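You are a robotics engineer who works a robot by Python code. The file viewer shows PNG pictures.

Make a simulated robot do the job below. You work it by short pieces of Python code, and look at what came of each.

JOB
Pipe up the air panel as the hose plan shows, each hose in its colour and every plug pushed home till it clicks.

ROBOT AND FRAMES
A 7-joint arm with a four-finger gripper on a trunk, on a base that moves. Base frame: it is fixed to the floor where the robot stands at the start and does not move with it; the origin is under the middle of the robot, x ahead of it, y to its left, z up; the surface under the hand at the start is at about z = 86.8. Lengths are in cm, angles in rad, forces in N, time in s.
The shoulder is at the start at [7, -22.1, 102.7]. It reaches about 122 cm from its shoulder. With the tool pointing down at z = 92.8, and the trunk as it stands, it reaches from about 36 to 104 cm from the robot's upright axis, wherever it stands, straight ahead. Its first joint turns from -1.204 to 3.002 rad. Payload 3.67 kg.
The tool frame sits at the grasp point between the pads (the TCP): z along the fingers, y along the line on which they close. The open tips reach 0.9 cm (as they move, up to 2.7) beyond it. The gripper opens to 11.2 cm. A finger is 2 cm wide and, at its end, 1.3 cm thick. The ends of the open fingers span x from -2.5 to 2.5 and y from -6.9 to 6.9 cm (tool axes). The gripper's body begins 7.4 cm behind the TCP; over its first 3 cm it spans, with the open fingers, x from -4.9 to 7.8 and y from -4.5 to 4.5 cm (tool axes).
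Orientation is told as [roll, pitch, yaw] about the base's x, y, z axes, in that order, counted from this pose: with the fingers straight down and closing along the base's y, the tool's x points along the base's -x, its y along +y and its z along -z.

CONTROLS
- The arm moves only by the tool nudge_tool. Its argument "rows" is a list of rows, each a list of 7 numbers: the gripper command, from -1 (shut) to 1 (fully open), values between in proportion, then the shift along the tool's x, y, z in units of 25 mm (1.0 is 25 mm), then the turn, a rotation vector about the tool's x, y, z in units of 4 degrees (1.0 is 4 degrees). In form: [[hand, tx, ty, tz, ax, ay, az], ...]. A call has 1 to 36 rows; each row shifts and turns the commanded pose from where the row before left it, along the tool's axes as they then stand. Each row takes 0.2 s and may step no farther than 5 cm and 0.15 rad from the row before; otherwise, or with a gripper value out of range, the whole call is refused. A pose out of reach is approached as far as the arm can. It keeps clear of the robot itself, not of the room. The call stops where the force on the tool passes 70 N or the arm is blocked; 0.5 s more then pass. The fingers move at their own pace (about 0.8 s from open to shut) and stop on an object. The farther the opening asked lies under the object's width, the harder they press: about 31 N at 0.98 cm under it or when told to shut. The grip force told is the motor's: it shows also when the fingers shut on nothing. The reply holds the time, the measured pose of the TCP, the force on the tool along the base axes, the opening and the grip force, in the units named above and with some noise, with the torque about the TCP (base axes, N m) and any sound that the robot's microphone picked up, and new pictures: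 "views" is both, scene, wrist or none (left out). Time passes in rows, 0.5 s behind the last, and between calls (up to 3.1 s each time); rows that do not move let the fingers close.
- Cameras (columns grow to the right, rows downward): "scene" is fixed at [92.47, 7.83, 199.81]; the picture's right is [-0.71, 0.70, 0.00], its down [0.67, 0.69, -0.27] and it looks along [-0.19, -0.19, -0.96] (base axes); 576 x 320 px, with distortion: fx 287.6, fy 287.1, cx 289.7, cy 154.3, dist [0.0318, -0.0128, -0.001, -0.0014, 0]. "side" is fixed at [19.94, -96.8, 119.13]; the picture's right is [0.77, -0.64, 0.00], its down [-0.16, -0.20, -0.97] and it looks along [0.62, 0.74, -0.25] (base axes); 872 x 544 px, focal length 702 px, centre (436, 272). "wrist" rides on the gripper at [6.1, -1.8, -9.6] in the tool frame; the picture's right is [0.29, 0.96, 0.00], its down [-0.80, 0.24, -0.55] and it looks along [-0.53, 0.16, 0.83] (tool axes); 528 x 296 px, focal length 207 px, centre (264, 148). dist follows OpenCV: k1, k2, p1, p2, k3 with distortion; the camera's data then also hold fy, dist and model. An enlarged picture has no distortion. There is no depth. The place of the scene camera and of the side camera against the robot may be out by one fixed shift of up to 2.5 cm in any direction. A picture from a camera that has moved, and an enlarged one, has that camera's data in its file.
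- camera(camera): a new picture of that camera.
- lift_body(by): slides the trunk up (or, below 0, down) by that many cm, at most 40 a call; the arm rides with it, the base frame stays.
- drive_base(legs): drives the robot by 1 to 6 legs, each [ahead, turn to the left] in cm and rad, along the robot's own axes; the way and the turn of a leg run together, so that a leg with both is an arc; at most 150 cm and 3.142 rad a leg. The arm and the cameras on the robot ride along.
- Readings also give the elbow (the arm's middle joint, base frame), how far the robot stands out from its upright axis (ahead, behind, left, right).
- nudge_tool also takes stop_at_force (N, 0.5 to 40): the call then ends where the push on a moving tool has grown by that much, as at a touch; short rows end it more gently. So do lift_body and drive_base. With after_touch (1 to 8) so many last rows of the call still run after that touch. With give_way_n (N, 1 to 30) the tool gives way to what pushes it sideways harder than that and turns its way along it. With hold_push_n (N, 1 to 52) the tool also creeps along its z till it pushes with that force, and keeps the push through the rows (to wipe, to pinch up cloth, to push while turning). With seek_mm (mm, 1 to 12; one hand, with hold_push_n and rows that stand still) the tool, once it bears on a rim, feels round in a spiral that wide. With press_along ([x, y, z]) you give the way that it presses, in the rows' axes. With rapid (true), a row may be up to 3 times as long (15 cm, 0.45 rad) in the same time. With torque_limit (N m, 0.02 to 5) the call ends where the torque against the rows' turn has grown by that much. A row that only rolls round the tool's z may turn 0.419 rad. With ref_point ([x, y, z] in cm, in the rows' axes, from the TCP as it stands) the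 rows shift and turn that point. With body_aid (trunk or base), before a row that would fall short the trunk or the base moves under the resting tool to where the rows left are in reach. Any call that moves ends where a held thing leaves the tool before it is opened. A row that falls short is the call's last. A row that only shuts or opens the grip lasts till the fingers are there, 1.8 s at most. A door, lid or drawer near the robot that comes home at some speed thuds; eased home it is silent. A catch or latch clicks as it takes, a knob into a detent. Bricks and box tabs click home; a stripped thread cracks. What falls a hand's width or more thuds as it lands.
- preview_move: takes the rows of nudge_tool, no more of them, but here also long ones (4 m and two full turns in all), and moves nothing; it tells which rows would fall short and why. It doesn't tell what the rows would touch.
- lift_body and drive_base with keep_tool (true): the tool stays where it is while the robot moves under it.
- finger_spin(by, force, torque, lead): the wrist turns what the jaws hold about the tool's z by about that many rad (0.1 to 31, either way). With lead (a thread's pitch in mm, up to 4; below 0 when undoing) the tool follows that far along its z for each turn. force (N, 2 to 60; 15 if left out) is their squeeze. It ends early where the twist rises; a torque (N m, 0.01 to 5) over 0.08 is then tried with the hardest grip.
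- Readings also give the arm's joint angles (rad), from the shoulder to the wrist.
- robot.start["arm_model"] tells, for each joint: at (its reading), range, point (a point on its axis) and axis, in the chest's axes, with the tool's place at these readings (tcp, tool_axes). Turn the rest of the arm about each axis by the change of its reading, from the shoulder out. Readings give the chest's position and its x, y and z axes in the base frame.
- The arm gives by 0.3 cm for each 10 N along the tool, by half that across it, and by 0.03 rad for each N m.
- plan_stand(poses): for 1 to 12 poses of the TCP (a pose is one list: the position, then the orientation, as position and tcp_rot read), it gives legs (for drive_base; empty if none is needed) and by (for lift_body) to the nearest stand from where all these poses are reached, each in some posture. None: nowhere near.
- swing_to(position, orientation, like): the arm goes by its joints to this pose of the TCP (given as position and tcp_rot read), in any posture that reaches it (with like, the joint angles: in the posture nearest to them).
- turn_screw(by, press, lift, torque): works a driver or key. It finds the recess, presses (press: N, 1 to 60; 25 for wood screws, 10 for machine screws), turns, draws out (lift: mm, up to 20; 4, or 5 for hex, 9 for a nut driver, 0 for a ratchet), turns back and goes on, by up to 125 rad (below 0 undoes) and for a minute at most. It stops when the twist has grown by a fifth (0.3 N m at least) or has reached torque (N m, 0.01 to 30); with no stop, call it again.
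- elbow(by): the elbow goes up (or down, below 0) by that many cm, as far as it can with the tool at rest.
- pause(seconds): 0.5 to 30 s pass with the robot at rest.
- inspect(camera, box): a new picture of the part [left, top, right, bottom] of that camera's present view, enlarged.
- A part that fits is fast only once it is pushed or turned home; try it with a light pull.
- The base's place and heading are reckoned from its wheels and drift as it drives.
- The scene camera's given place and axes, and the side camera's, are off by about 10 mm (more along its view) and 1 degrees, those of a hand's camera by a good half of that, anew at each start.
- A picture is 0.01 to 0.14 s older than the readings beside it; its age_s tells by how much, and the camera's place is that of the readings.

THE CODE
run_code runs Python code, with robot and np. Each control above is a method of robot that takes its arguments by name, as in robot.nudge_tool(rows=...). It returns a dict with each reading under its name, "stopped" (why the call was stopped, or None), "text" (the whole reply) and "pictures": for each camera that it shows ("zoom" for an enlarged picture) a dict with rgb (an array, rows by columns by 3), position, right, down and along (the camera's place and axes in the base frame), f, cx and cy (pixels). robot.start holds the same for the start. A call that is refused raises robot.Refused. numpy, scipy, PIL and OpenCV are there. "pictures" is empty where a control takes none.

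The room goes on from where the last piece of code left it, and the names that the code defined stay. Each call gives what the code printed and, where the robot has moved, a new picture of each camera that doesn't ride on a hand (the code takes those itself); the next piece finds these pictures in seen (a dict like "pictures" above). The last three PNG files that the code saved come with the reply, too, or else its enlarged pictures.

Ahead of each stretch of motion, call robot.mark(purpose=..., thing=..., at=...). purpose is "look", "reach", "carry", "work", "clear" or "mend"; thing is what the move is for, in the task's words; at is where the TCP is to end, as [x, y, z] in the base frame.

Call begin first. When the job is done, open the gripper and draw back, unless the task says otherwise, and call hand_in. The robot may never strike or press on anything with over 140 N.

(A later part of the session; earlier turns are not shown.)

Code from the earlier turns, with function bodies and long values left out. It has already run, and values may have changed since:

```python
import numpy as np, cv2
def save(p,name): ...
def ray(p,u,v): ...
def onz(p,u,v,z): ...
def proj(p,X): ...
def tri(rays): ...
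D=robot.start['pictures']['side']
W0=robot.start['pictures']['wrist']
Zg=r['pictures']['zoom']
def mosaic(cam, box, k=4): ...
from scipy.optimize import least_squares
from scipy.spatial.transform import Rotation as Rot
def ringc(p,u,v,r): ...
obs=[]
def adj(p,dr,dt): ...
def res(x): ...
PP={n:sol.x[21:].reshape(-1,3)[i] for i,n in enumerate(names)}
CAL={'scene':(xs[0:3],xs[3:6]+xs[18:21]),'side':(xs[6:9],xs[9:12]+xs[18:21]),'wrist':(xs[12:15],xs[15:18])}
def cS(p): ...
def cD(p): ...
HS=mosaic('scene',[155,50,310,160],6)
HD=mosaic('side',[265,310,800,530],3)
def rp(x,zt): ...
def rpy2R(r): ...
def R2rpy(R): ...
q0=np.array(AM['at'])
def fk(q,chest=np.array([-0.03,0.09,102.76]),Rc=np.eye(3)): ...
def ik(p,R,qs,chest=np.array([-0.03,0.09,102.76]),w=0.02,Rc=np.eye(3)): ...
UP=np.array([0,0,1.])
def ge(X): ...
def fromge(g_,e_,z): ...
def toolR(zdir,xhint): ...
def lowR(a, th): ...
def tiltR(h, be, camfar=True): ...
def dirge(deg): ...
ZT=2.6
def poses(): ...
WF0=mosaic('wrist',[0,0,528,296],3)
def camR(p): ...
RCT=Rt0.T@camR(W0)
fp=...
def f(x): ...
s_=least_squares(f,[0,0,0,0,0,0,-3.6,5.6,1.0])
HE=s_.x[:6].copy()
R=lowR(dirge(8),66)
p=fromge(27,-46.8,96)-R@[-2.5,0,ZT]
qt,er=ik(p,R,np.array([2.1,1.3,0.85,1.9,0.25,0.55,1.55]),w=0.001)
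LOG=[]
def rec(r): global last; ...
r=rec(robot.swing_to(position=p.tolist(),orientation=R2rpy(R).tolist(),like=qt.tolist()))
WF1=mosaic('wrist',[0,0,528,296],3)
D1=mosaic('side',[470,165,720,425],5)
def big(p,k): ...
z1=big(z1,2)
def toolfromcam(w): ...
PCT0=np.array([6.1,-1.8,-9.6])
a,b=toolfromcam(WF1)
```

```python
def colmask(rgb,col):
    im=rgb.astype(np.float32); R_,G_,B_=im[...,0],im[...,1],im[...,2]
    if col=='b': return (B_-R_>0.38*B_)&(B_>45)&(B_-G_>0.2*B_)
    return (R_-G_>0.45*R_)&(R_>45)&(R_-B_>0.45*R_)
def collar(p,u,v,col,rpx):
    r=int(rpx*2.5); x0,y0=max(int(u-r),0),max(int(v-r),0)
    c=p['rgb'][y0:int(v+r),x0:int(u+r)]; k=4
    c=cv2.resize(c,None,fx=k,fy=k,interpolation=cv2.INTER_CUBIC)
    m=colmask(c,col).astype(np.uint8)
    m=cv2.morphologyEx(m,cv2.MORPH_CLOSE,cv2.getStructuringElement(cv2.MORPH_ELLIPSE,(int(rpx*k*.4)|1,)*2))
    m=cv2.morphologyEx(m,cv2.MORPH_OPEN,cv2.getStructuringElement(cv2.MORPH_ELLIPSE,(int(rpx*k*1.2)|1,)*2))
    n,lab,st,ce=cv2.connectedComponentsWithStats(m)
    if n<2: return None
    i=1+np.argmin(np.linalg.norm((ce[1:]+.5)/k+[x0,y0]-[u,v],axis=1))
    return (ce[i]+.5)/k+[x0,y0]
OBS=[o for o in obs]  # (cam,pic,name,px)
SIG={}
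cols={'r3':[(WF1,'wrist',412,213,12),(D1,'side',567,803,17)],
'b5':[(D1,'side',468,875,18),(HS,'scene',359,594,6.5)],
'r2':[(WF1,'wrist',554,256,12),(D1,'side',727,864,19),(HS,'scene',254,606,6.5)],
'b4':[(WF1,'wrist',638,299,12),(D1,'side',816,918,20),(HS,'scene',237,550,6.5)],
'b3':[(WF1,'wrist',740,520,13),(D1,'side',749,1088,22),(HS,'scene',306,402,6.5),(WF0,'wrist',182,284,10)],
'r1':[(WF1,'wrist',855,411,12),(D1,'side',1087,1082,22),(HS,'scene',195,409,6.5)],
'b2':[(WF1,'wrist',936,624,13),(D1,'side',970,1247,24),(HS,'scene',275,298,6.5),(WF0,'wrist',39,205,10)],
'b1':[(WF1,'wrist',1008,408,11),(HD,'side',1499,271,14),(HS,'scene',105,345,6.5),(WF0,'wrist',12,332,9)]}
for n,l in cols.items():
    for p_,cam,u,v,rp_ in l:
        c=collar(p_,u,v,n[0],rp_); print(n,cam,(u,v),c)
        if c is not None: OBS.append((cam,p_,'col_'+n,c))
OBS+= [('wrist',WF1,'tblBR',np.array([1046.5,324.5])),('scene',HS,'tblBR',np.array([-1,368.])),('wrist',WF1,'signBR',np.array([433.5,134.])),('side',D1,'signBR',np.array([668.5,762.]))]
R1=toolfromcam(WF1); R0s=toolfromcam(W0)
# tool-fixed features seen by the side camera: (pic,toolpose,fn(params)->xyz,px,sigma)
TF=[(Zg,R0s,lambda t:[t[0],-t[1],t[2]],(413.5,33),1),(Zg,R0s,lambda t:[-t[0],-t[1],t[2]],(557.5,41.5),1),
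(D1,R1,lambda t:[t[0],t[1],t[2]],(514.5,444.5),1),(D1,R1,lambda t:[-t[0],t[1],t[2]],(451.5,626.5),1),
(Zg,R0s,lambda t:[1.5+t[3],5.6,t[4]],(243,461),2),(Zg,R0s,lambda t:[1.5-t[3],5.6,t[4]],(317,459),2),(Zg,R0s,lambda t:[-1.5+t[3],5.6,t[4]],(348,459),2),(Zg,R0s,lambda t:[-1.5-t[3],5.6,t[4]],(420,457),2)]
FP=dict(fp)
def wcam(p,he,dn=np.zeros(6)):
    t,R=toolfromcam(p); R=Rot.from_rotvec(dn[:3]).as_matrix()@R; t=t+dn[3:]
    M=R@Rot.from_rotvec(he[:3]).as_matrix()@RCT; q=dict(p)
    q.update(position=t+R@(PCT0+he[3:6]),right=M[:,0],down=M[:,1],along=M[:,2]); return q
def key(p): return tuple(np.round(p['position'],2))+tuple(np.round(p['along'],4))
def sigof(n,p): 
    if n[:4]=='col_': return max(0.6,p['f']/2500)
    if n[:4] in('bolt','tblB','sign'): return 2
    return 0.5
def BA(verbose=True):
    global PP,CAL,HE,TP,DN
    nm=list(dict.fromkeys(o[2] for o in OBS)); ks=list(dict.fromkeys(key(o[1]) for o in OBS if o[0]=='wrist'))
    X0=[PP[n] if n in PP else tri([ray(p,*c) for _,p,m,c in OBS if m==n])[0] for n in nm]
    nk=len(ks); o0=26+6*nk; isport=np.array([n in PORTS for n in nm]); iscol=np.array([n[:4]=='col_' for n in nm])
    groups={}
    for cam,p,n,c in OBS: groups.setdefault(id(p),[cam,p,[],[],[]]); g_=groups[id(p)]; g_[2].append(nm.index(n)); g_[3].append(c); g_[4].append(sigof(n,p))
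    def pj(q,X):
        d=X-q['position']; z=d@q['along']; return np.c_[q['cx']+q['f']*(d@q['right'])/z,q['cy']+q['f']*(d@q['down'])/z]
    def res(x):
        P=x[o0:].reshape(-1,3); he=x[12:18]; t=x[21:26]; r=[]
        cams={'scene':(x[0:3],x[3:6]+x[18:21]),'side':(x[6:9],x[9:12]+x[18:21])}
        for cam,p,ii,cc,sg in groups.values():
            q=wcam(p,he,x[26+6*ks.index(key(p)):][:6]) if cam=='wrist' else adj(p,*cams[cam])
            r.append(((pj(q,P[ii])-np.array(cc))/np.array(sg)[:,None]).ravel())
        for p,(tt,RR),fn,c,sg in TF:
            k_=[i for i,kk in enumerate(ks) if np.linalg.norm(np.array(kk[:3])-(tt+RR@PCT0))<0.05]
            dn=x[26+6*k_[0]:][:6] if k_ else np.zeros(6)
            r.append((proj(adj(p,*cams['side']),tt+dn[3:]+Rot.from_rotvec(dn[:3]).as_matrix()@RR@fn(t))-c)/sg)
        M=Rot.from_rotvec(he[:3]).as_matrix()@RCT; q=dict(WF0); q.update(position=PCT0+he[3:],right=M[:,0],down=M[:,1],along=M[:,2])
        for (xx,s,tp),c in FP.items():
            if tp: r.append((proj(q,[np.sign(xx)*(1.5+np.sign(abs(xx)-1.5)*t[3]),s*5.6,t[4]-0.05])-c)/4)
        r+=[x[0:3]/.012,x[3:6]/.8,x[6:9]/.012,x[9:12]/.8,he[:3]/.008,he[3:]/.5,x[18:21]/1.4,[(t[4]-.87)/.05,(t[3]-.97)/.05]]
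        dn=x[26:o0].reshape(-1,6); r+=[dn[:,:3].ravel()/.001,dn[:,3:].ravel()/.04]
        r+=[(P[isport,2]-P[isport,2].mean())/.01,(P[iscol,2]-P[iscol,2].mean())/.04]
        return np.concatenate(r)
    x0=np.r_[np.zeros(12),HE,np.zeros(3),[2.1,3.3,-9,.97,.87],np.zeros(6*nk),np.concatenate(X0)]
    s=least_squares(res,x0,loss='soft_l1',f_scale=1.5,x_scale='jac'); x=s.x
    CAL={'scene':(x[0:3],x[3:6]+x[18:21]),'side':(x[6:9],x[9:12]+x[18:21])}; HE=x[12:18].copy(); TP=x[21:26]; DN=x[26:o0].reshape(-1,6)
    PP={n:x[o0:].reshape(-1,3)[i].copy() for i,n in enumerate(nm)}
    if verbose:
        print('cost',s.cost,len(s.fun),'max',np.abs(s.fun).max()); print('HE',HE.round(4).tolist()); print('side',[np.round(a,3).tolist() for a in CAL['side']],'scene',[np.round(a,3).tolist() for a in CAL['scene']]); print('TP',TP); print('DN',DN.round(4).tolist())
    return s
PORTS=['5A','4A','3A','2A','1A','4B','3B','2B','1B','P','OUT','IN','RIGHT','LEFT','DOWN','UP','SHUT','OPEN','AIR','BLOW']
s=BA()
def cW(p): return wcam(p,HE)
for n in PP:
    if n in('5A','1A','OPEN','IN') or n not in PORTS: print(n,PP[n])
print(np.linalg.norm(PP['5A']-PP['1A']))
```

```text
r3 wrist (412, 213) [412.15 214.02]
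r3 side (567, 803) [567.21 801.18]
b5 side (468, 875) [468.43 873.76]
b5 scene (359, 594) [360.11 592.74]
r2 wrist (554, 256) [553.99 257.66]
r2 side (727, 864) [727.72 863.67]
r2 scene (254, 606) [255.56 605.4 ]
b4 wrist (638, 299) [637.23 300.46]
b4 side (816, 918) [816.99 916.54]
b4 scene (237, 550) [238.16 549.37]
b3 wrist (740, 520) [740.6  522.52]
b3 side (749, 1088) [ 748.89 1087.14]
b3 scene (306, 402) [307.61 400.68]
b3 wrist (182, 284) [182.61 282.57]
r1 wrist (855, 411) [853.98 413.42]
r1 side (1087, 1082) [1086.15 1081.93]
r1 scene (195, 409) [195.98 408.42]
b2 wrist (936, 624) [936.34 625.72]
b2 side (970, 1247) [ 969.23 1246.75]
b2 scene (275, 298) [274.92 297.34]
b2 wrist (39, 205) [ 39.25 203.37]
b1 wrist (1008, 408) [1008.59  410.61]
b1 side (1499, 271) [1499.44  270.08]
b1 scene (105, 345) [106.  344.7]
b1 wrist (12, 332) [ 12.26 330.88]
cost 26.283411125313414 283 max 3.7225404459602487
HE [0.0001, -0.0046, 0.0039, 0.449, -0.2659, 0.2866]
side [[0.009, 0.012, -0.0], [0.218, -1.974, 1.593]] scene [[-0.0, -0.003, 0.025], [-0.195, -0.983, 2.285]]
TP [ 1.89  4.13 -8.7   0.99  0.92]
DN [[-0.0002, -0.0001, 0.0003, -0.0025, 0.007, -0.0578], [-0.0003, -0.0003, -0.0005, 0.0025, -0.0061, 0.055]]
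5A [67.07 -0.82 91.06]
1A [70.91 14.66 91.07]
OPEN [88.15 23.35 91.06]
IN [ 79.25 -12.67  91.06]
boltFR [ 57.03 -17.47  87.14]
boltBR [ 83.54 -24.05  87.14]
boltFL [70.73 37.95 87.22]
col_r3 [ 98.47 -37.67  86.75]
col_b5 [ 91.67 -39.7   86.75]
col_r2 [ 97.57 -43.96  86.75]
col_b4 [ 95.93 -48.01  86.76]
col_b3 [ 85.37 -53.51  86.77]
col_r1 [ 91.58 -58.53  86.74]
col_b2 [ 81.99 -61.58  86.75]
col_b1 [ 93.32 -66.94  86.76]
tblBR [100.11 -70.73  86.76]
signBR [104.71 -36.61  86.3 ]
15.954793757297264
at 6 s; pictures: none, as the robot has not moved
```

```python
OBS=[o for o in OBS if o[2]!='tblBR']; s=BA(False)
E=PP['1A']-PP['5A']; E[2]=0; E/=np.linalg.norm(E); G=np.array([E[1],-E[0],0])
from scipy.spatial.transform import Slerp
from scipy.interpolate import CubicSpline, PchipInterpolator
def gcmd(gap): return float(np.clip(gap/5.6-1,-1,1))
CMD=[p.copy(),R.copy(),1.0]
def mkpath(wps,v=3.0,w=0.11,nmin=2,ease=True,start=None):
    """wps: list of (pos,R) ; smooth path from the commanded pose; v cm/row, w rad/row"""
    st=start or CMD
    P=[np.array(st[0],float)]+[np.array(a[0],float) for a in wps]; Rs=[st[1]]+[a[1] for a in wps]
    d=[max(np.linalg.norm(P[i+1]-P[i])/v,np.linalg.norm(Rot.from_matrix(Rs[i].T@Rs[i+1]).as_rotvec())/w,1e-3) for i in range(len(wps))]
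    t=np.r_[0,np.cumsum(d)]
    fp_=PchipInterpolator(t,np.array(P)) if len(P)>2 else (lambda s:np.array(P[0])+np.outer(np.atleast_1d(s)/t[-1],P[1]-P[0]))
    sl=Slerp(t,Rot.from_matrix(np.array(Rs)))
    n=max(nmin,int(np.ceil(t[-1]+(2 if ease and t[-1]>2 else 0))))
    while True:
        wts=np.ones(n)
        if ease and n>=5: wts[0]=wts[-1]=0.35; wts[1]=wts[-2]=0.7
        ss=np.clip(np.cumsum(wts)/wts.sum()*t[-1],0,t[-1])
        PPs=np.array(fp_(ss)); RR=sl(ss).as_matrix()
        dp=np.linalg.norm(np.diff(np.vstack([P[0],PPs]),axis=0),axis=1)
        dr=[np.linalg.norm(Rot.from_matrix(a.T@b).as_rotvec()) for a,b in zip([Rs[0]]+list(RR[:-1]),RR)]
        if dp.max()<4.9 and max(dr)<0.147: break
        n+=1
    return list(zip(PPs,RR))
def torows(path,grips,start=None):
    st=start or CMD; p0,R0_=st[0],st[1]; rows=[]
    for (p1,R1_),g_ in zip(path,grips):
        rows.append([float(g_)]+(R0_.T@(p1-p0)/2.5).tolist()+(Rot.from_matrix(R0_.T@R1_).as_rotvec()/np.radians(4)).tolist()); p0,R0_=p1,R1_
    return rows
def meas():
    w=robot.camera(camera='wrist')['pictures']['wrist']; return toolfromcam(w)
def brief(r):
    print({k:r[k] for k in('stopped','time_s','ft_force','wrist_torque','finger_gap','gripper_force','joint angles','elbow') if k in r})
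    extra=[l for l in r['text'].split('\n') if not any(l.startswith(k) for k in('time_s','position','tcp_rot','ft_force','wrist_torque','finger_gap','gripper_force','joint angles','elbow','trunk travel','robot x','stands out','chest'))]
    if extra: print('   ',' | '.join(extra))
def go(wps,gap=None,v=3.0,w=0.11,nmin=2,ease=True,hold=0,**kw):
    path=mkpath(wps,v,w,nmin,ease); path+= [path[-1]]*hold
    g_=CMD[2] if gap is None else gcmd(gap)
    for i in range(0,len(path),36):
        ch=path[i:i+36]; rows=torows(ch,[g_]*len(ch))
        r=rec(robot.nudge_tool(rows=rows,**kw)); CMD[0],CMD[1],CMD[2]=ch[-1][0].copy(),ch[-1][1].copy(),g_
        if r['stopped']: break
    brief(r); m=meas(); 
    print('    rows',len(path),'at',ge(m[0]),'err',(m[0]-CMD[0]).round(2),Rot.from_matrix(m[1]@CMD[1].T).as_rotvec().round(4).tolist(),'reading-cam',(np.array(r['position'])-m[0]).round(2))
    if r['stopped']: CMD[0],CMD[1]=m
    return r
ZC=PP['col_b3'][2]
q=cW(WF1); tipb3=onz(cW(z1),552,120,ZC); a=tipb3-PP['col_b3']; a[2]=0; print(np.linalg.norm(a)); a/=np.linalg.norm(a); print(a,np.degrees(np.arctan2(a@E,a@G)))
print(onz(cW(z1),533,364,ZC+.63),onz(cW(z1),557,165,ZC+.63))
a=onz(cW(z1),557,165,ZC+.63)-onz(cW(z1),533,364,ZC+.63); print(np.linalg.norm(a)); a/=np.linalg.norm(a); print(np.degrees(np.arctan2(a@E,a@G)))
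```

```text
3.628644529571378
[ 1.   -0.05  0.  ] 11.324031745019694
[ 85.77 -53.51  87.4 ] [ 88.07 -53.64  87.4 ]
2.306347877560238
10.702508260940187
at 6 s; pictures: none, as the robot has not moved
```

```python
ZTAB=ZC-0.66
a=dirge(11); sh=PP['col_b3']+2.75*a
R=lowR(a,72); C1=sh-1.75*a; C1[2]=ZTAB+0.1
pg=C1-R@[-2.5,0,2.6]
r=go([(pg+[0,0,2.0],R)],gap=3.0,v=1.8)
WF2=mosaic('wrist',[120,20,440,250],4); save(WF2,'a.png')
D2=mosaic('side',[470,270,700,425],5); save(D2,'b.png')
```

```text
{'stopped': None, 'time_s': 7.7, 'ft_force': [0.1, 0.2, 0.5], 'wrist_torque': [0.03, 0.04, 0.0], 'finger_gap': 2.96, 'gripper_force': 0.2, 'joint angles': [2.133, 1.333, 0.838, 1.897, 0.316, 0.55, 1.464], 'elbow': [20.93, -71.81, 107.98]}
    joints allow a turn about the tool's z of: [1.745, -6.283]
    rows 7 at [ 29.61 -46.92  91.46] err [-0.13 -0.01  0.07] [-0.0019, 0.0016, 0.0014] reading-cam [ 0.24 -0.02 -0.05]
at 8 s; pictures: scene, side, a.png, b.png
```

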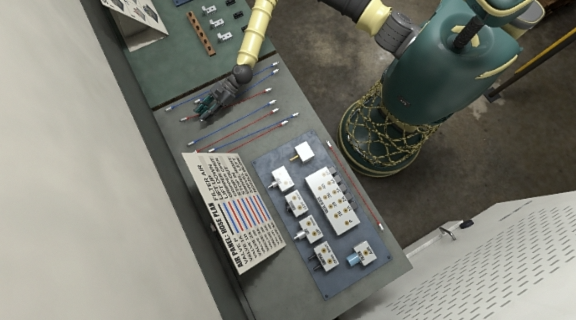

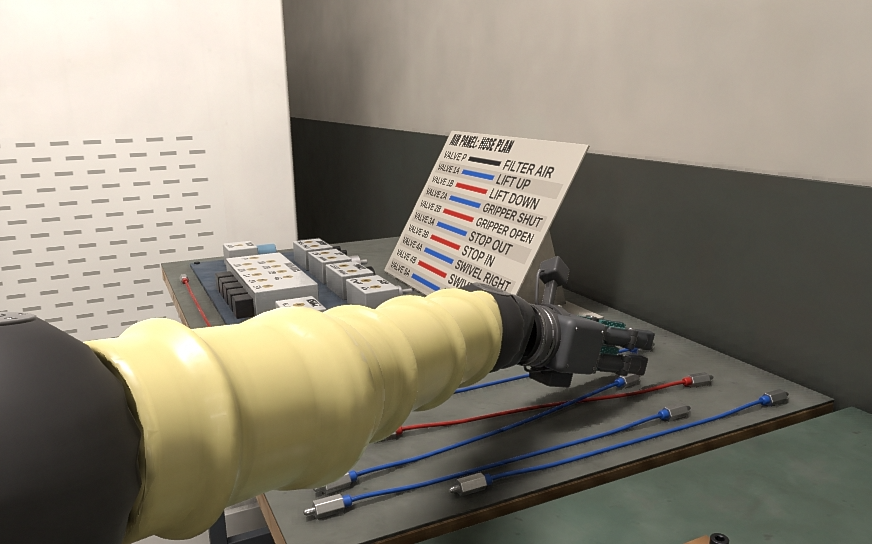

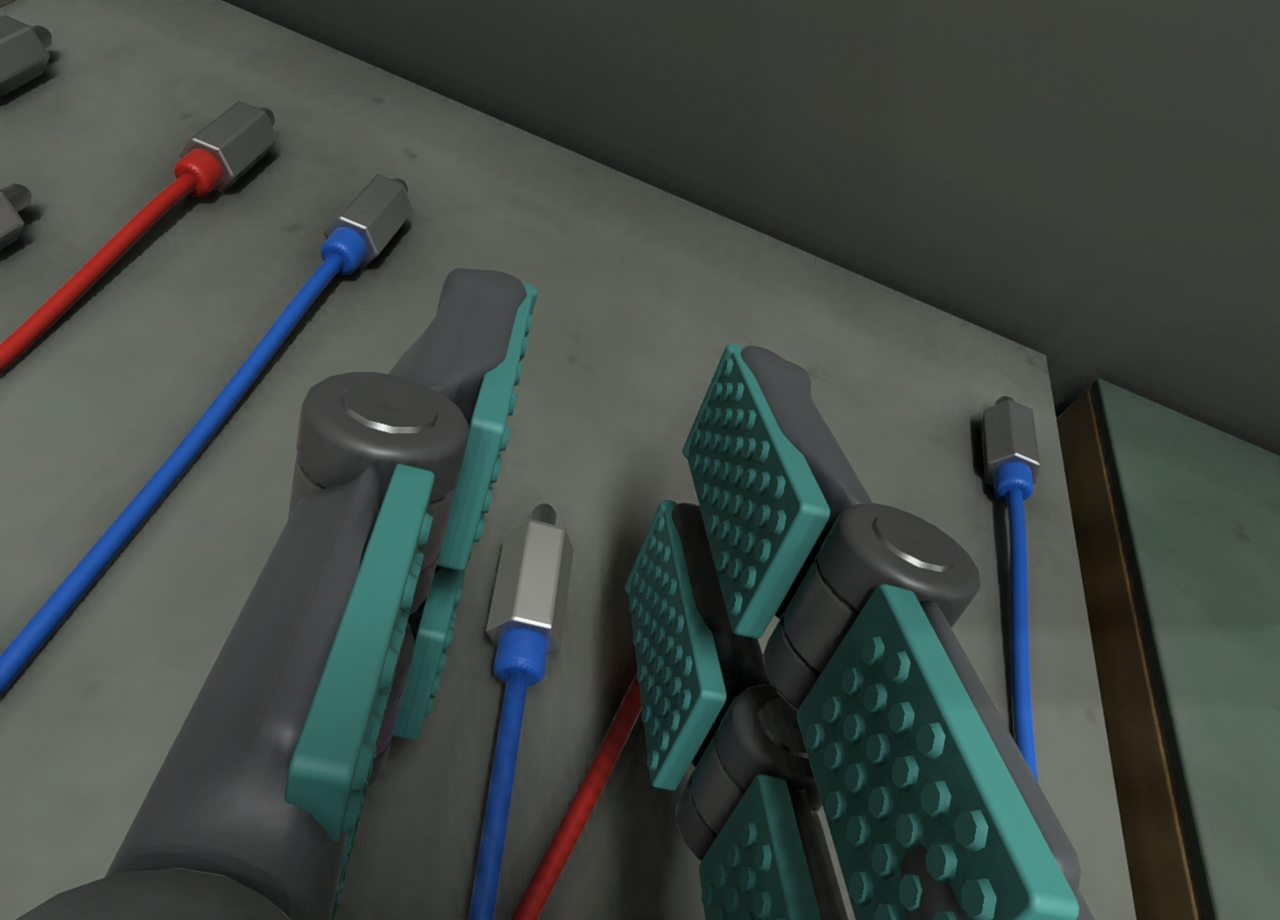

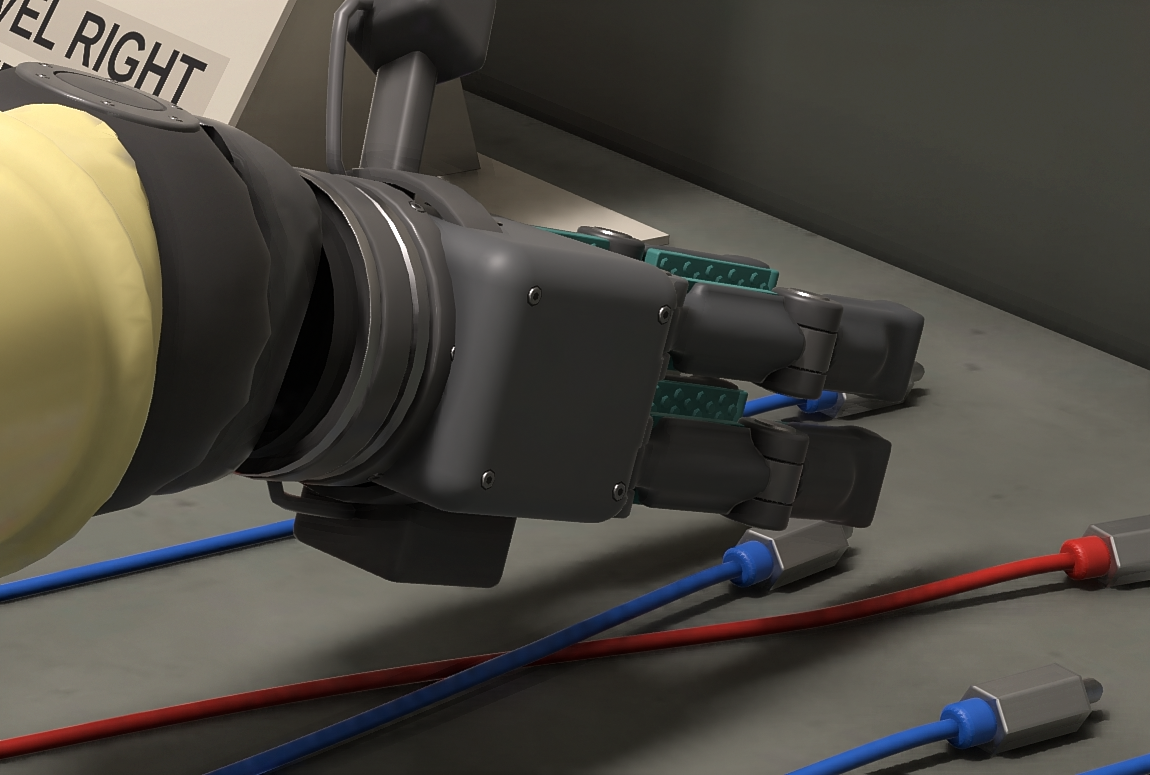

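```python
for n,(u,v,rp_) in dict(r2=(199,171,22),b4=(345,249,22),b3=(521,656,25),b1=(1014,481,19)).items():
    c=collar(WF2,u,v,n[0],rp_); print(n,c,proj(cW(WF2),PP['col_'+n])); OBS.append(('wrist',WF2,'col_'+n,c))
OBS+=[('wrist',WF2,'tblBR',np.array([1046.,355.])),('wrist',WF1,'tblBR',np.array([1046.5,324.5]))]
R2=toolfromcam(WF2)
TF+=[(D2,R2,lambda t:[t[0],t[1],t[2]],(665.5,314.5),1),(D2,R2,lambda t:[-t[0],t[1],t[2]],(619.5,492),1)]
PP.pop('tblBR',None)
s=BA()
for n in ('5A','1A','col_b3','tblBR','signBR'): print(n,PP[n])
def tcam(p):
    M=Rot.from_rotvec(HE[:3]).as_matrix()@RCT; q=dict(p); q.update(position=PCT0+HE[3:],right=M[:,0],down=M[:,1],along=M[:,2]); return q
def onplane(p,u,v,ax,val):
    o,d=ray(p,u,v); return o+d*(val-o[ax])/d[ax]
q=tcam(WF2)
for c,x in (((730,346),2.48),((683,453),.52),((664,501),-.52),((625,590),-2.48),((537,288),2.48),((806,512),2.48),((735,632),.52),((706,697),-.52),((653,783),-2.48)):
    print(c,onplane(q,*c,0,x),onplane(q,*c,1,1.48*np.sign(c[0]-600)))
```

```text
r2 [198.51 171.81] [198.55 167.91]
b4 [344.41 250.15] [343.81 245.77]
b3 [521.37 656.43] [518.82 649.67]
b1 [1014.48  480.9 ] [1011.86  477.14]
cost 29.22791442764445 301 max 3.711037155051713
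HE [-0.0, -0.0048, 0.0046, 0.4601, -0.2635, 0.3095]
side [[0.009, 0.012, -0.001], [0.151, -1.948, 1.578]] scene [[-0.0, -0.002, 0.025], [-0.16, -0.985, 2.25]]
TP [ 1.9   4.1  -8.69  0.99  0.94]
DN [[-0.0004, 0.0001, 0.0004, -0.0068, 0.0011, -0.0544], [-0.0005, 0.0001, -0.0004, -0.043, -0.0297, 0.0407], [0.0002, -0.0002, -0.0004, 0.0581, 0.0293, 0.0056]]
5A [67.07 -0.83 91.05]
1A [70.92 14.65 91.05]
col_b3 [ 85.33 -53.54  86.75]
tblBR [101.   -71.49  85.9 ]
signBR [104.68 -36.64  86.29]
(730, 346) [2.48 1.58 2.65] [2.6  1.48 2.31]
(683, 453) [0.52 1.55 2.63] [0.64 1.48 2.39]
(664, 501) [-0.52  1.6   2.73] [-0.28  1.48  2.32]
(625, 590) [-2.48  1.53  2.58] [-2.34  1.48  2.4 ]
(537, 288) [ 2.48 -1.48  2.76] [ 2.5  -1.48  2.71]
(806, 512) [ 2.48  1.73 -1.85] [ 2.75  1.48 -2.34]
(735, 632) [ 0.52  1.74 -1.68] [ 0.94  1.48 -2.21]
(706, 697) [-0.52  1.76 -1.8 ] [-0.01  1.48 -2.34]
(653, 783) [-2.48  1.74 -1.67] [-1.86  1.48 -2.19]
at 8 s; pictures: none, as the robot has not moved
```

```python
ZC=PP['col_b3'][2]; ZTAB=ZC-0.7
q=cW(WF2); A_=onz(q,533,624,ZC+.65); B_=onz(q,549,525,ZC+.65); a=B_-A_; print(np.linalg.norm(a)); a/=np.linalg.norm(a); print(np.degrees(np.arctan2(a@E,a@G)))
sh=(A_+B_)/2+1.18*a; sh[2]=ZC
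R=lowR(a,72); C1=sh-1.75*a; C1[2]=ZTAB+0.12
pg=C1-R@[-2.5,0,2.6]
m=toolfromcam(WF2); d=pg-m[0]; print(d)
r=go([(CMD[0]+d,R)],v=0.6,stop_at_force=4)
WF3=mosaic('wrist',[200,80,340,230],6); save(WF3,'a.png')
D3=mosaic('side',[520,320,680,410],6); save(D3,'b.png')
q=tcam(WF3)
```

```text
2.346766630227115
10.084135988001464
[-0.01 -0.06 -2.11]
{'stopped': "stopped in row 6: the force on the tool changed by as much as was asked; the commanded pose now lies on the row's line, as far along as the tool got", 'time_s': 9.9, 'ft_force': [-0.2, 1.4, 2.8], 'wrist_torque': [-0.07, -0.04, 0.02], 'finger_gap': 2.96, 'gripper_force': 0.0, 'joint angles': [2.087, 1.33, 0.848, 1.895, 0.25, 0.565, 1.532], 'elbow': [21.6, -71.95, 107.84]}
    joints allow a turn about the tool's z of: [1.571, -6.283] | stopped in row 6: the force on the tool changed by as much as was asked; the commanded pose now lies on the row's line, as far along as the tool got
    rows 6 at [ 29.73 -46.93  89.42] err [-0.02 -0.01  0.14] [0.0017, 0.0005, -0.0033] reading-cam [-0.04  0.04  0.05]
at 10 s; pictures: scene, side, a.png, b.png
```

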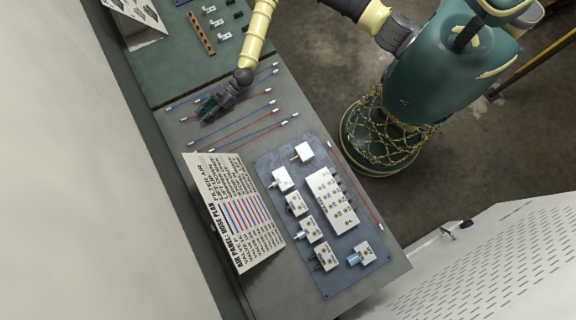

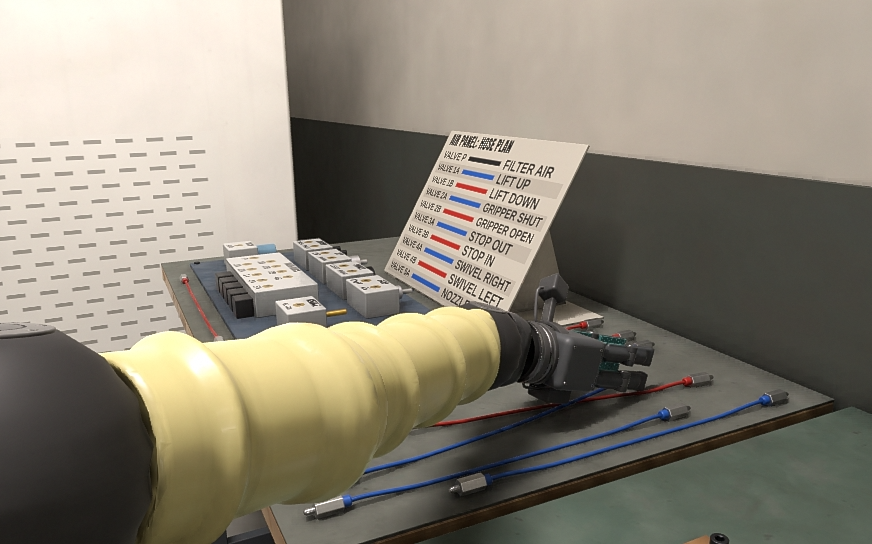

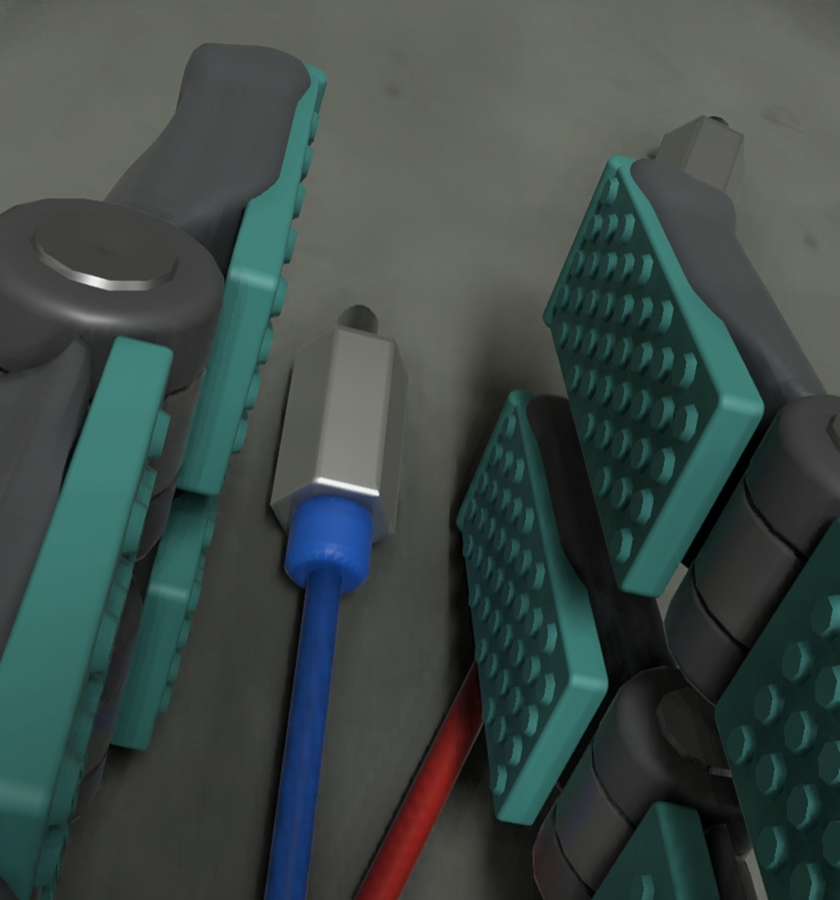

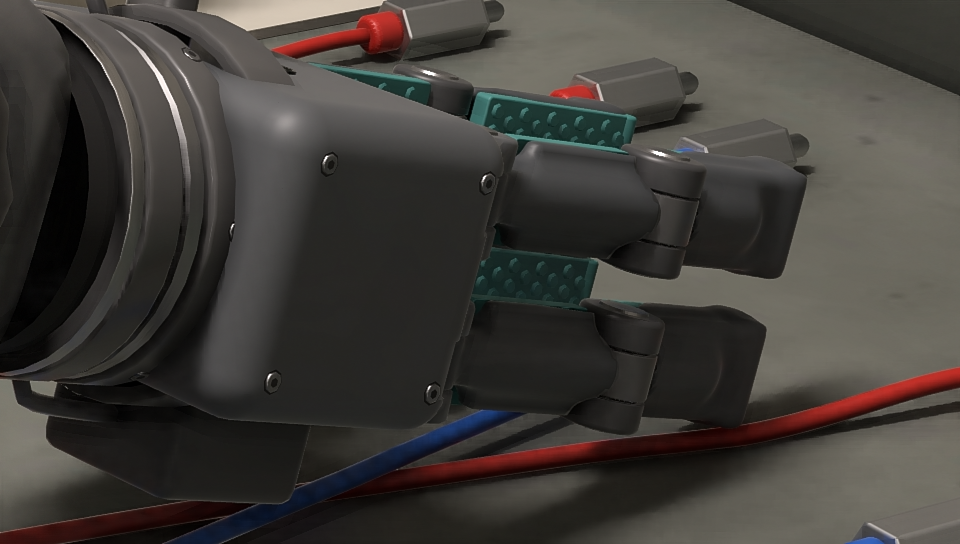

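```python
q=cW(WF3); A_=onz(q,348,487,ZC+.65); B_=onz(q,366,334,ZC+.65); a=B_-A_; print(np.linalg.norm(a)); a/=np.linalg.norm(a); print(np.degrees(np.arctan2(a@E,a@G)))
sh=(A_+B_)/2+1.18*a; sh[2]=ZC
t,Rm=toolfromcam(WF3); print('shoulder in tool',Rm.T@(sh-t),Rm.T@a)
for nme,x in (('C1',-2.5),('C2',2.5)):
    c=t+Rm@[x,0,2.62]; print(nme,(c-sh)@a,c[2]-ZTAB)
```

```text
2.28368578716931
10.544040512601622
shoulder in tool [-1.49 -0.11  4.04] [ 0.31 -0.01  0.95]
C1 -1.6667685323817154 0.18213711850395953
C2 -0.11904340377928528 4.9364939357630675
at 10 s; pictures: none, as the robot has not moved
```

```python
def grip(gap,n=1):
    g_=gcmd(gap); r=rec(robot.nudge_tool(rows=[[g_,0,0,0,0,0,0]]*n)); CMD[2]=g_; brief(r); return r
r=grip(0)
WF4=mosaic('wrist',[200,80,340,230],6); save(WF4,'a.png')
D4=mosaic('side',[520,320,680,410],6); save(D4,'b.png')
```

```text
{'stopped': None, 'time_s': 10.4, 'ft_force': [0.5, -0.4, 1.9], 'wrist_torque': [-0.06, -0.05, -0.02], 'finger_gap': 1.52, 'gripper_force': 31.2, 'joint angles': [2.086, 1.328, 0.85, 1.897, 0.244, 0.569, 1.534], 'elbow': [21.6, -71.95, 107.84]}
    mean force: [0.74, -0.33, 2.3] | joints allow a turn about the tool's z of: [1.571, -6.283]
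at 10 s; pictures: scene, side, a.png, b.png
```

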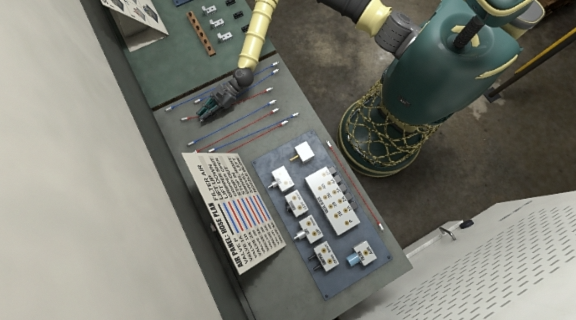

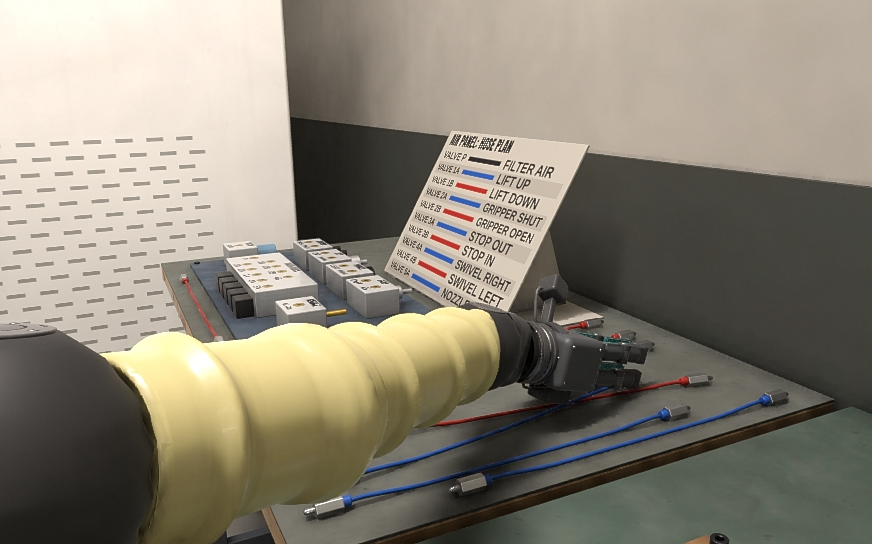

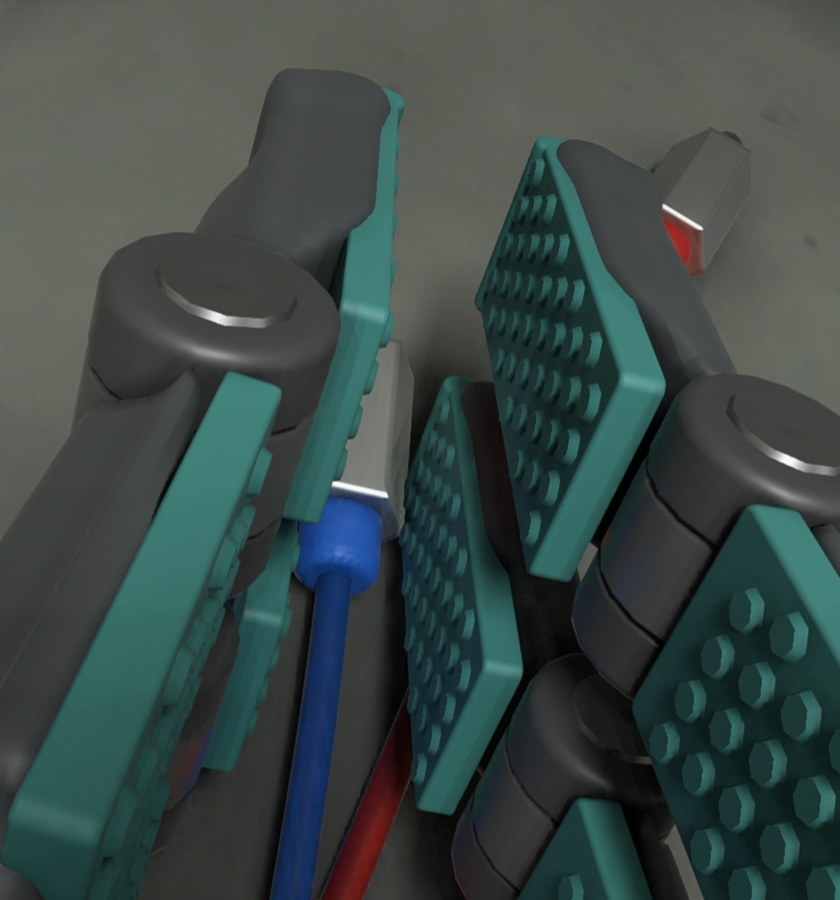

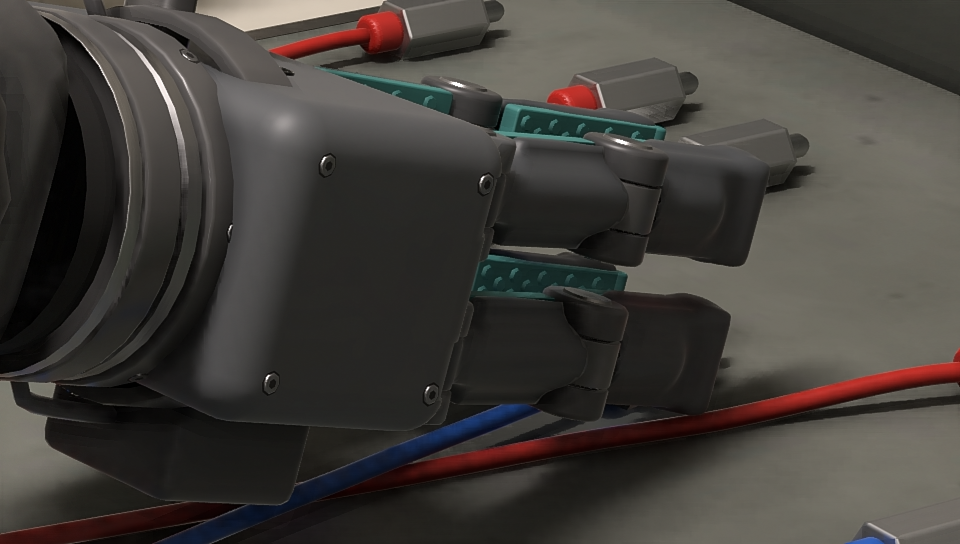

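```python
SH=np.array([-1.49,0,4.04]); AXP=np.array([0.309,0,0.951])
def plugR(az,down,th=72):  # plug pitched 'down' degrees below level, in the vertical plane of azimuth az
    R=lowR(dirge(az),th); return Rot.from_rotvec(np.cross(UP,dirge(az))*np.radians(down)).as_matrix()@R
def at(X,R,loc=None): return (np.array(X,float)-R@(SH if loc is None else loc),R)
def simq(path,q=None,w=1e-3):
    q=np.array(last['joint angles']) if q is None else q; ch=np.array(last['chest position']); out=[]
    for p_,R_ in path:
        q,er=ik(p_,R_,q,ch,w=w); out.append((q,er))
    return out
robot.mark(purpose='carry',thing='blue hose, first plug to VALVE 5A',at=[69.8,-1.2,95.0])
wps=[at(fromge(32.5,-46.6,90),plugR(10.5,0)),at(fromge(24,-47.5,106),plugR(8,25))]
r=go(wps,v=2.5)
WF5=mosaic('wrist',[200,80,340,230],6); save(WF5,'a.png')
c=proj(cD(D),CMD[0]); print(c)
D5=mosaic('side',[c[0]-90,c[1]-60,c[0]+70,c[1]+70],6); save(D5,'b.png')
```

```text
{'stopped': None, 'time_s': 13.0, 'ft_force': [-0.7, 0.0, -0.1], 'wrist_torque': [0.04, -0.04, -0.03], 'finger_gap': 1.52, 'gripper_force': 30.7, 'joint angles': [2.625, 1.272, 0.787, 1.88, 1.391, 1.059, 0.709], 'elbow': [18.24, -71.2, 116.62]}
    joints allow a turn about the tool's z of: [2.269, -3.665]
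    rows 11 at [ 22.01 -47.71 109.72] err [-0.05  0.08 -0.12] [-0.001, -0.0002, 0.0086] reading-cam [0.   0.07 0.09]
[574.07 193.8 ]
at 13 s; pictures: scene, side, a.png, b.png
```

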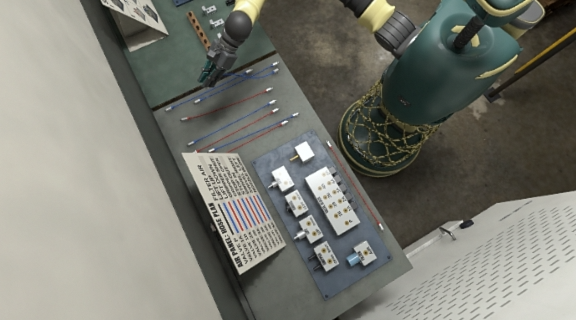

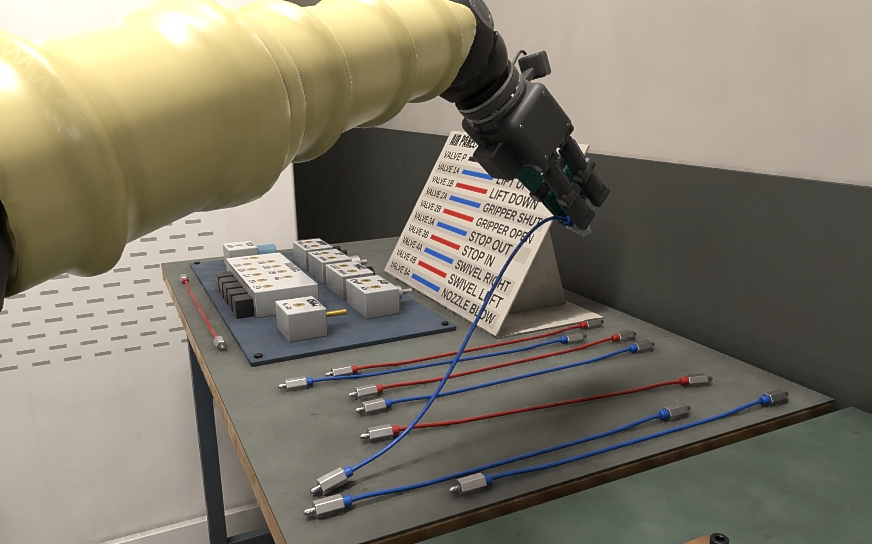

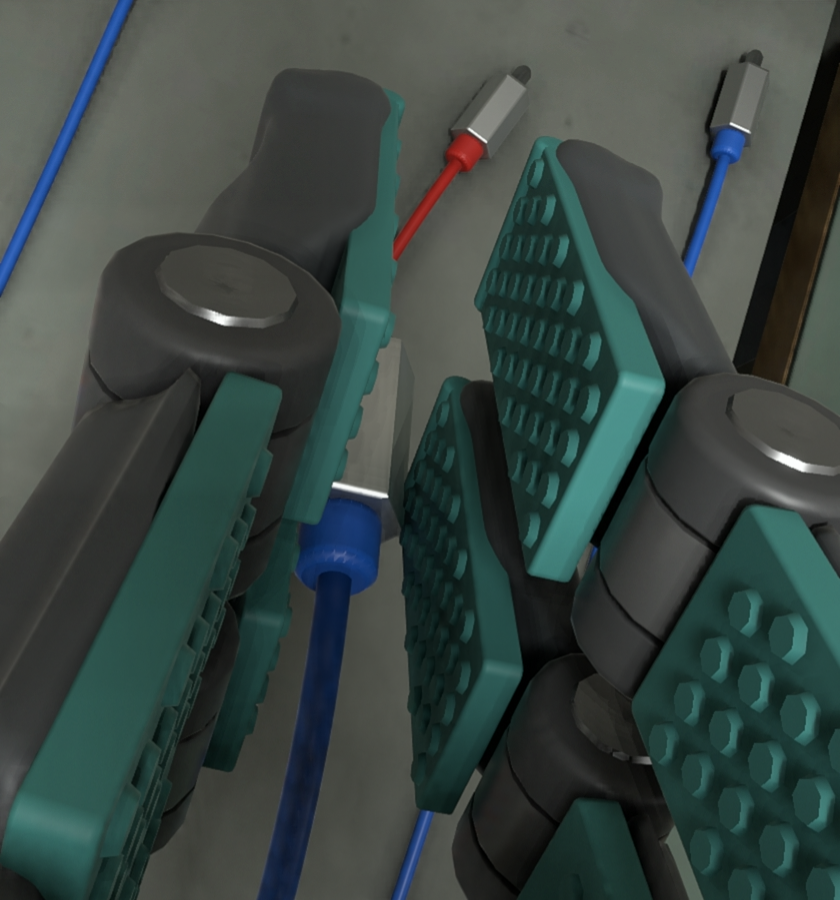

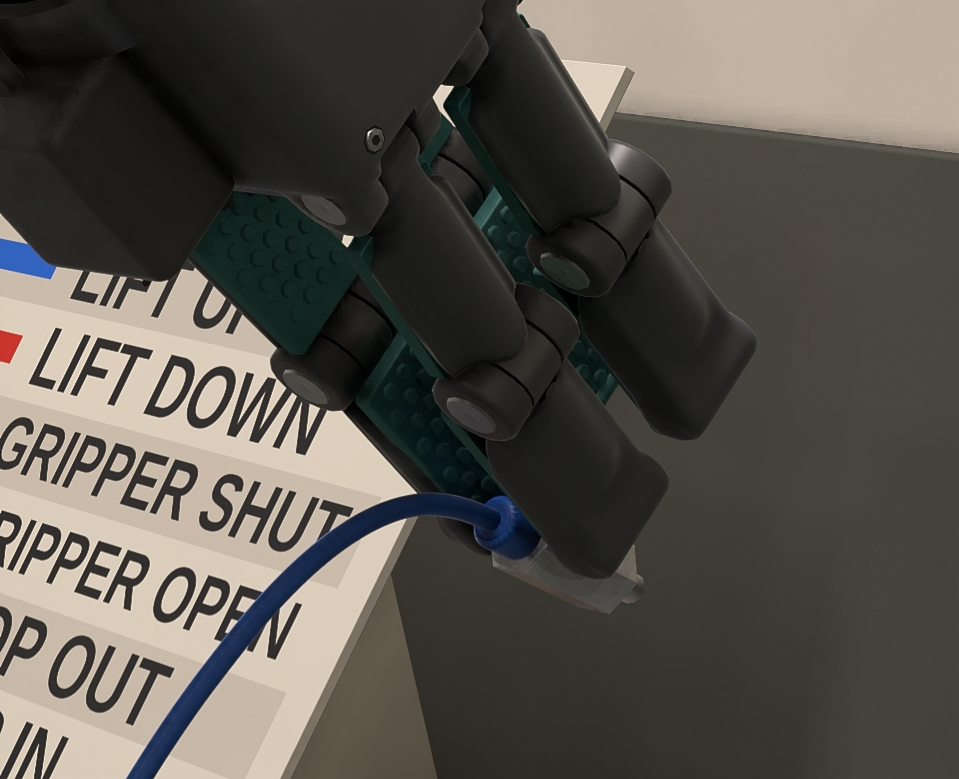

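```python
def check(wps,v=3.0,w=0.11,every=3,**kw):
    path=mkpath(wps,v,w); rows=torows(path,[CMD[2]]*len(path))
    print(len(rows),robot.preview_move(rows=rows[:36])['text'])
    for i,((q,er),(p_,R_)) in enumerate(zip(simq(path),path)):
        if i%every==0 or i==len(path)-1:
            pts=fk(q,np.array(last['chest position']))[2]; print(i,ge(p_),q,round(er,3),'elb',pts[3],'wr',ge(pts[5]))
wps=[at(fromge(10,-49,119),plugR(5,50)),at(fromge(-3,-48,126),plugR(5,65)),at(fromge(-12,-36,124),plugR(5,78)),at(fromge(-12,-14,112),plugR(3,88)),at(fromge(-10,-3,104),plugR(0,90))]
check(wps,v=2.5)
```

```text
37 every row is in reach
0 [ 21.59 -47.88 110.59] [2.64 1.27 0.79 1.87 1.42 1.09 0.7 ] 0.0 elb [ 17.94 -71.02 117.  ] wr [  5.85 -50.07 126.02]
3 [ 17.51 -48.52 115.96] [2.71 1.23 0.83 1.82 1.61 1.31 0.64] 0.0 elb [ 17.54 -70.2  119.77] wr [  4.34 -50.14 133.7 ]
6 [ 12.42 -48.89 121.16] [2.78 1.17 0.85 1.76 1.78 1.54 0.62] 0.0 elb [ 17.16 -69.02 122.95] wr [  2.5  -49.89 140.94]
9 [  6.52 -49.11 125.81] [2.85 1.13 0.87 1.73 1.92 1.75 0.63] 0.0 elb [ 16.24 -68.05 125.42] wr [ -0.22 -49.71 146.9 ]
12 [ -0.24 -48.55 129.79] [2.92 1.1  0.89 1.72 2.07 1.92 0.68] 0.0 elb [ 14.92 -67.28 127.37] wr [ -4.01 -48.89 151.61]
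15 [ -5.01 -45.19 129.86] [2.94 1.07 0.89 1.77 2.22 1.99 0.78] 0.0 elb [ 14.79 -66.37 128.97] wr [ -6.1  -45.3  151.98]
18 [ -9.25 -38.3  128.47] [2.92 0.99 0.9  1.85 2.39 1.95 0.92] 0.0 elb [ 15.92 -64.18 132.01] wr [ -7.85 -38.18 150.58]
21 [-10.77 -31.78 126.42] [2.87 0.91 0.91 1.89 2.49 1.87 1.  ] 0.0 elb [ 18.28 -61.31 134.99] wr [ -7.76 -31.56 148.37]
24 [-10.77 -25.3  123.  ] [2.8  0.81 0.91 1.91 2.55 1.76 1.06] 0.0 elb [ 21.78 -57.97 137.34] wr [ -6.66 -25.03 144.76]
27 [-10.08 -18.87 118.84] [2.71 0.71 0.92 1.91 2.59 1.65 1.1 ] 0.0 elb [ 26.29 -54.   138.95] wr [ -4.87 -18.58 140.36]
30 [ -9.32 -12.73 114.71] [2.62 0.61 0.93 1.9  2.62 1.56 1.13] 0.0 elb [ 31.01 -49.63 139.69] wr [ -3.16 -12.45 135.98]
33 [ -8.28  -6.87 110.46] [2.53 0.51 0.94 1.86 2.63 1.46 1.16] 0.0 elb [ 35.44 -45.06 139.64] wr [ -1.71  -6.76 131.61]
36 [ -7.33  -3.   107.38] [2.47 0.44 0.94 1.83 2.63 1.41 1.18] 0.0 elb [ 38.51 -41.82 139.01] wr [ -0.5   -3.01 128.45]
at 13 s; pictures: scene, side
```

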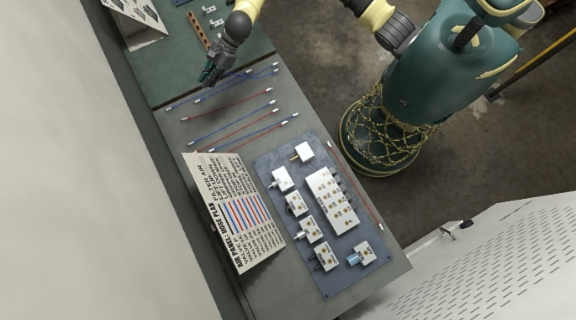

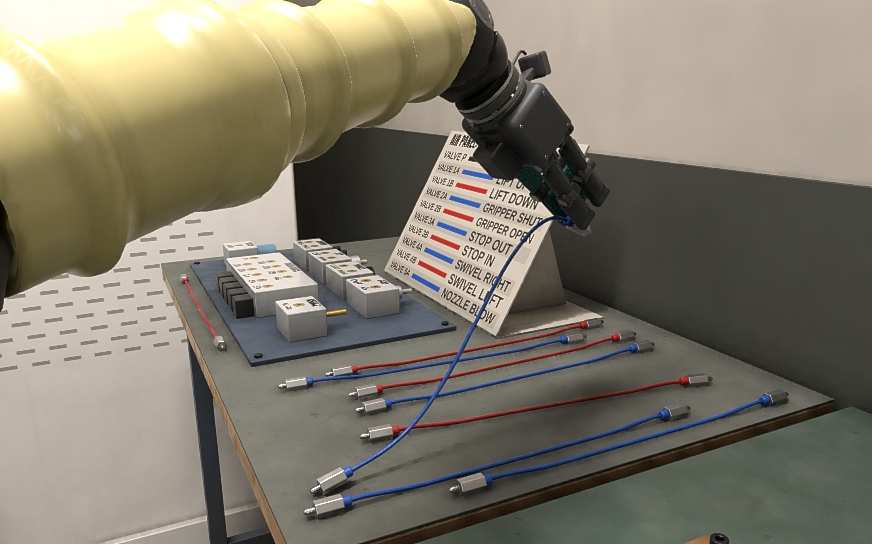

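```python
wps=[at(fromge(12,-49,117),plugR(5,48)),at(fromge(0,-47.5,121),plugR(5,64)),at(fromge(-8,-36,119),plugR(5,78)),at(fromge(-8,-15,110),plugR(3,88)),at(fromge(-6,-2,102),plugR(0,90))]
r=go(wps,v=2.5)
WF6=mosaic('wrist',[0,0,528,296],4); save(WF6,'a.png')
c=proj(cD(D),CMD[0]); print(c)
D6=mosaic('side',[c[0]-90,c[1]-70,c[0]+100,c[1]+130],5); save(D6,'b.png')
```

```text
{'stopped': None, 'time_s': 20.4, 'ft_force': [-0.3, -0.5, 0.4], 'wrist_torque': [-0.01, -0.03, 0.02], 'finger_gap': 1.52, 'gripper_force': 30.7, 'joint angles': [2.337, 0.464, 1.038, 1.749, 2.52, 1.466, 1.216], 'elbow': [42.73, -42.56, 134.27]}
    joints allow a turn about the tool's z of: [2.094, -4.538]
    rows 34 at [ -3.49  -2.01 105.4 ] err [-0.16  0.03  0.02] [0.0003, -0.0001, 0.0066] reading-cam [ 0.03 -0.13  0.04]
[240.66 198.21]
at 21 s; pictures: scene, side, b.png
```

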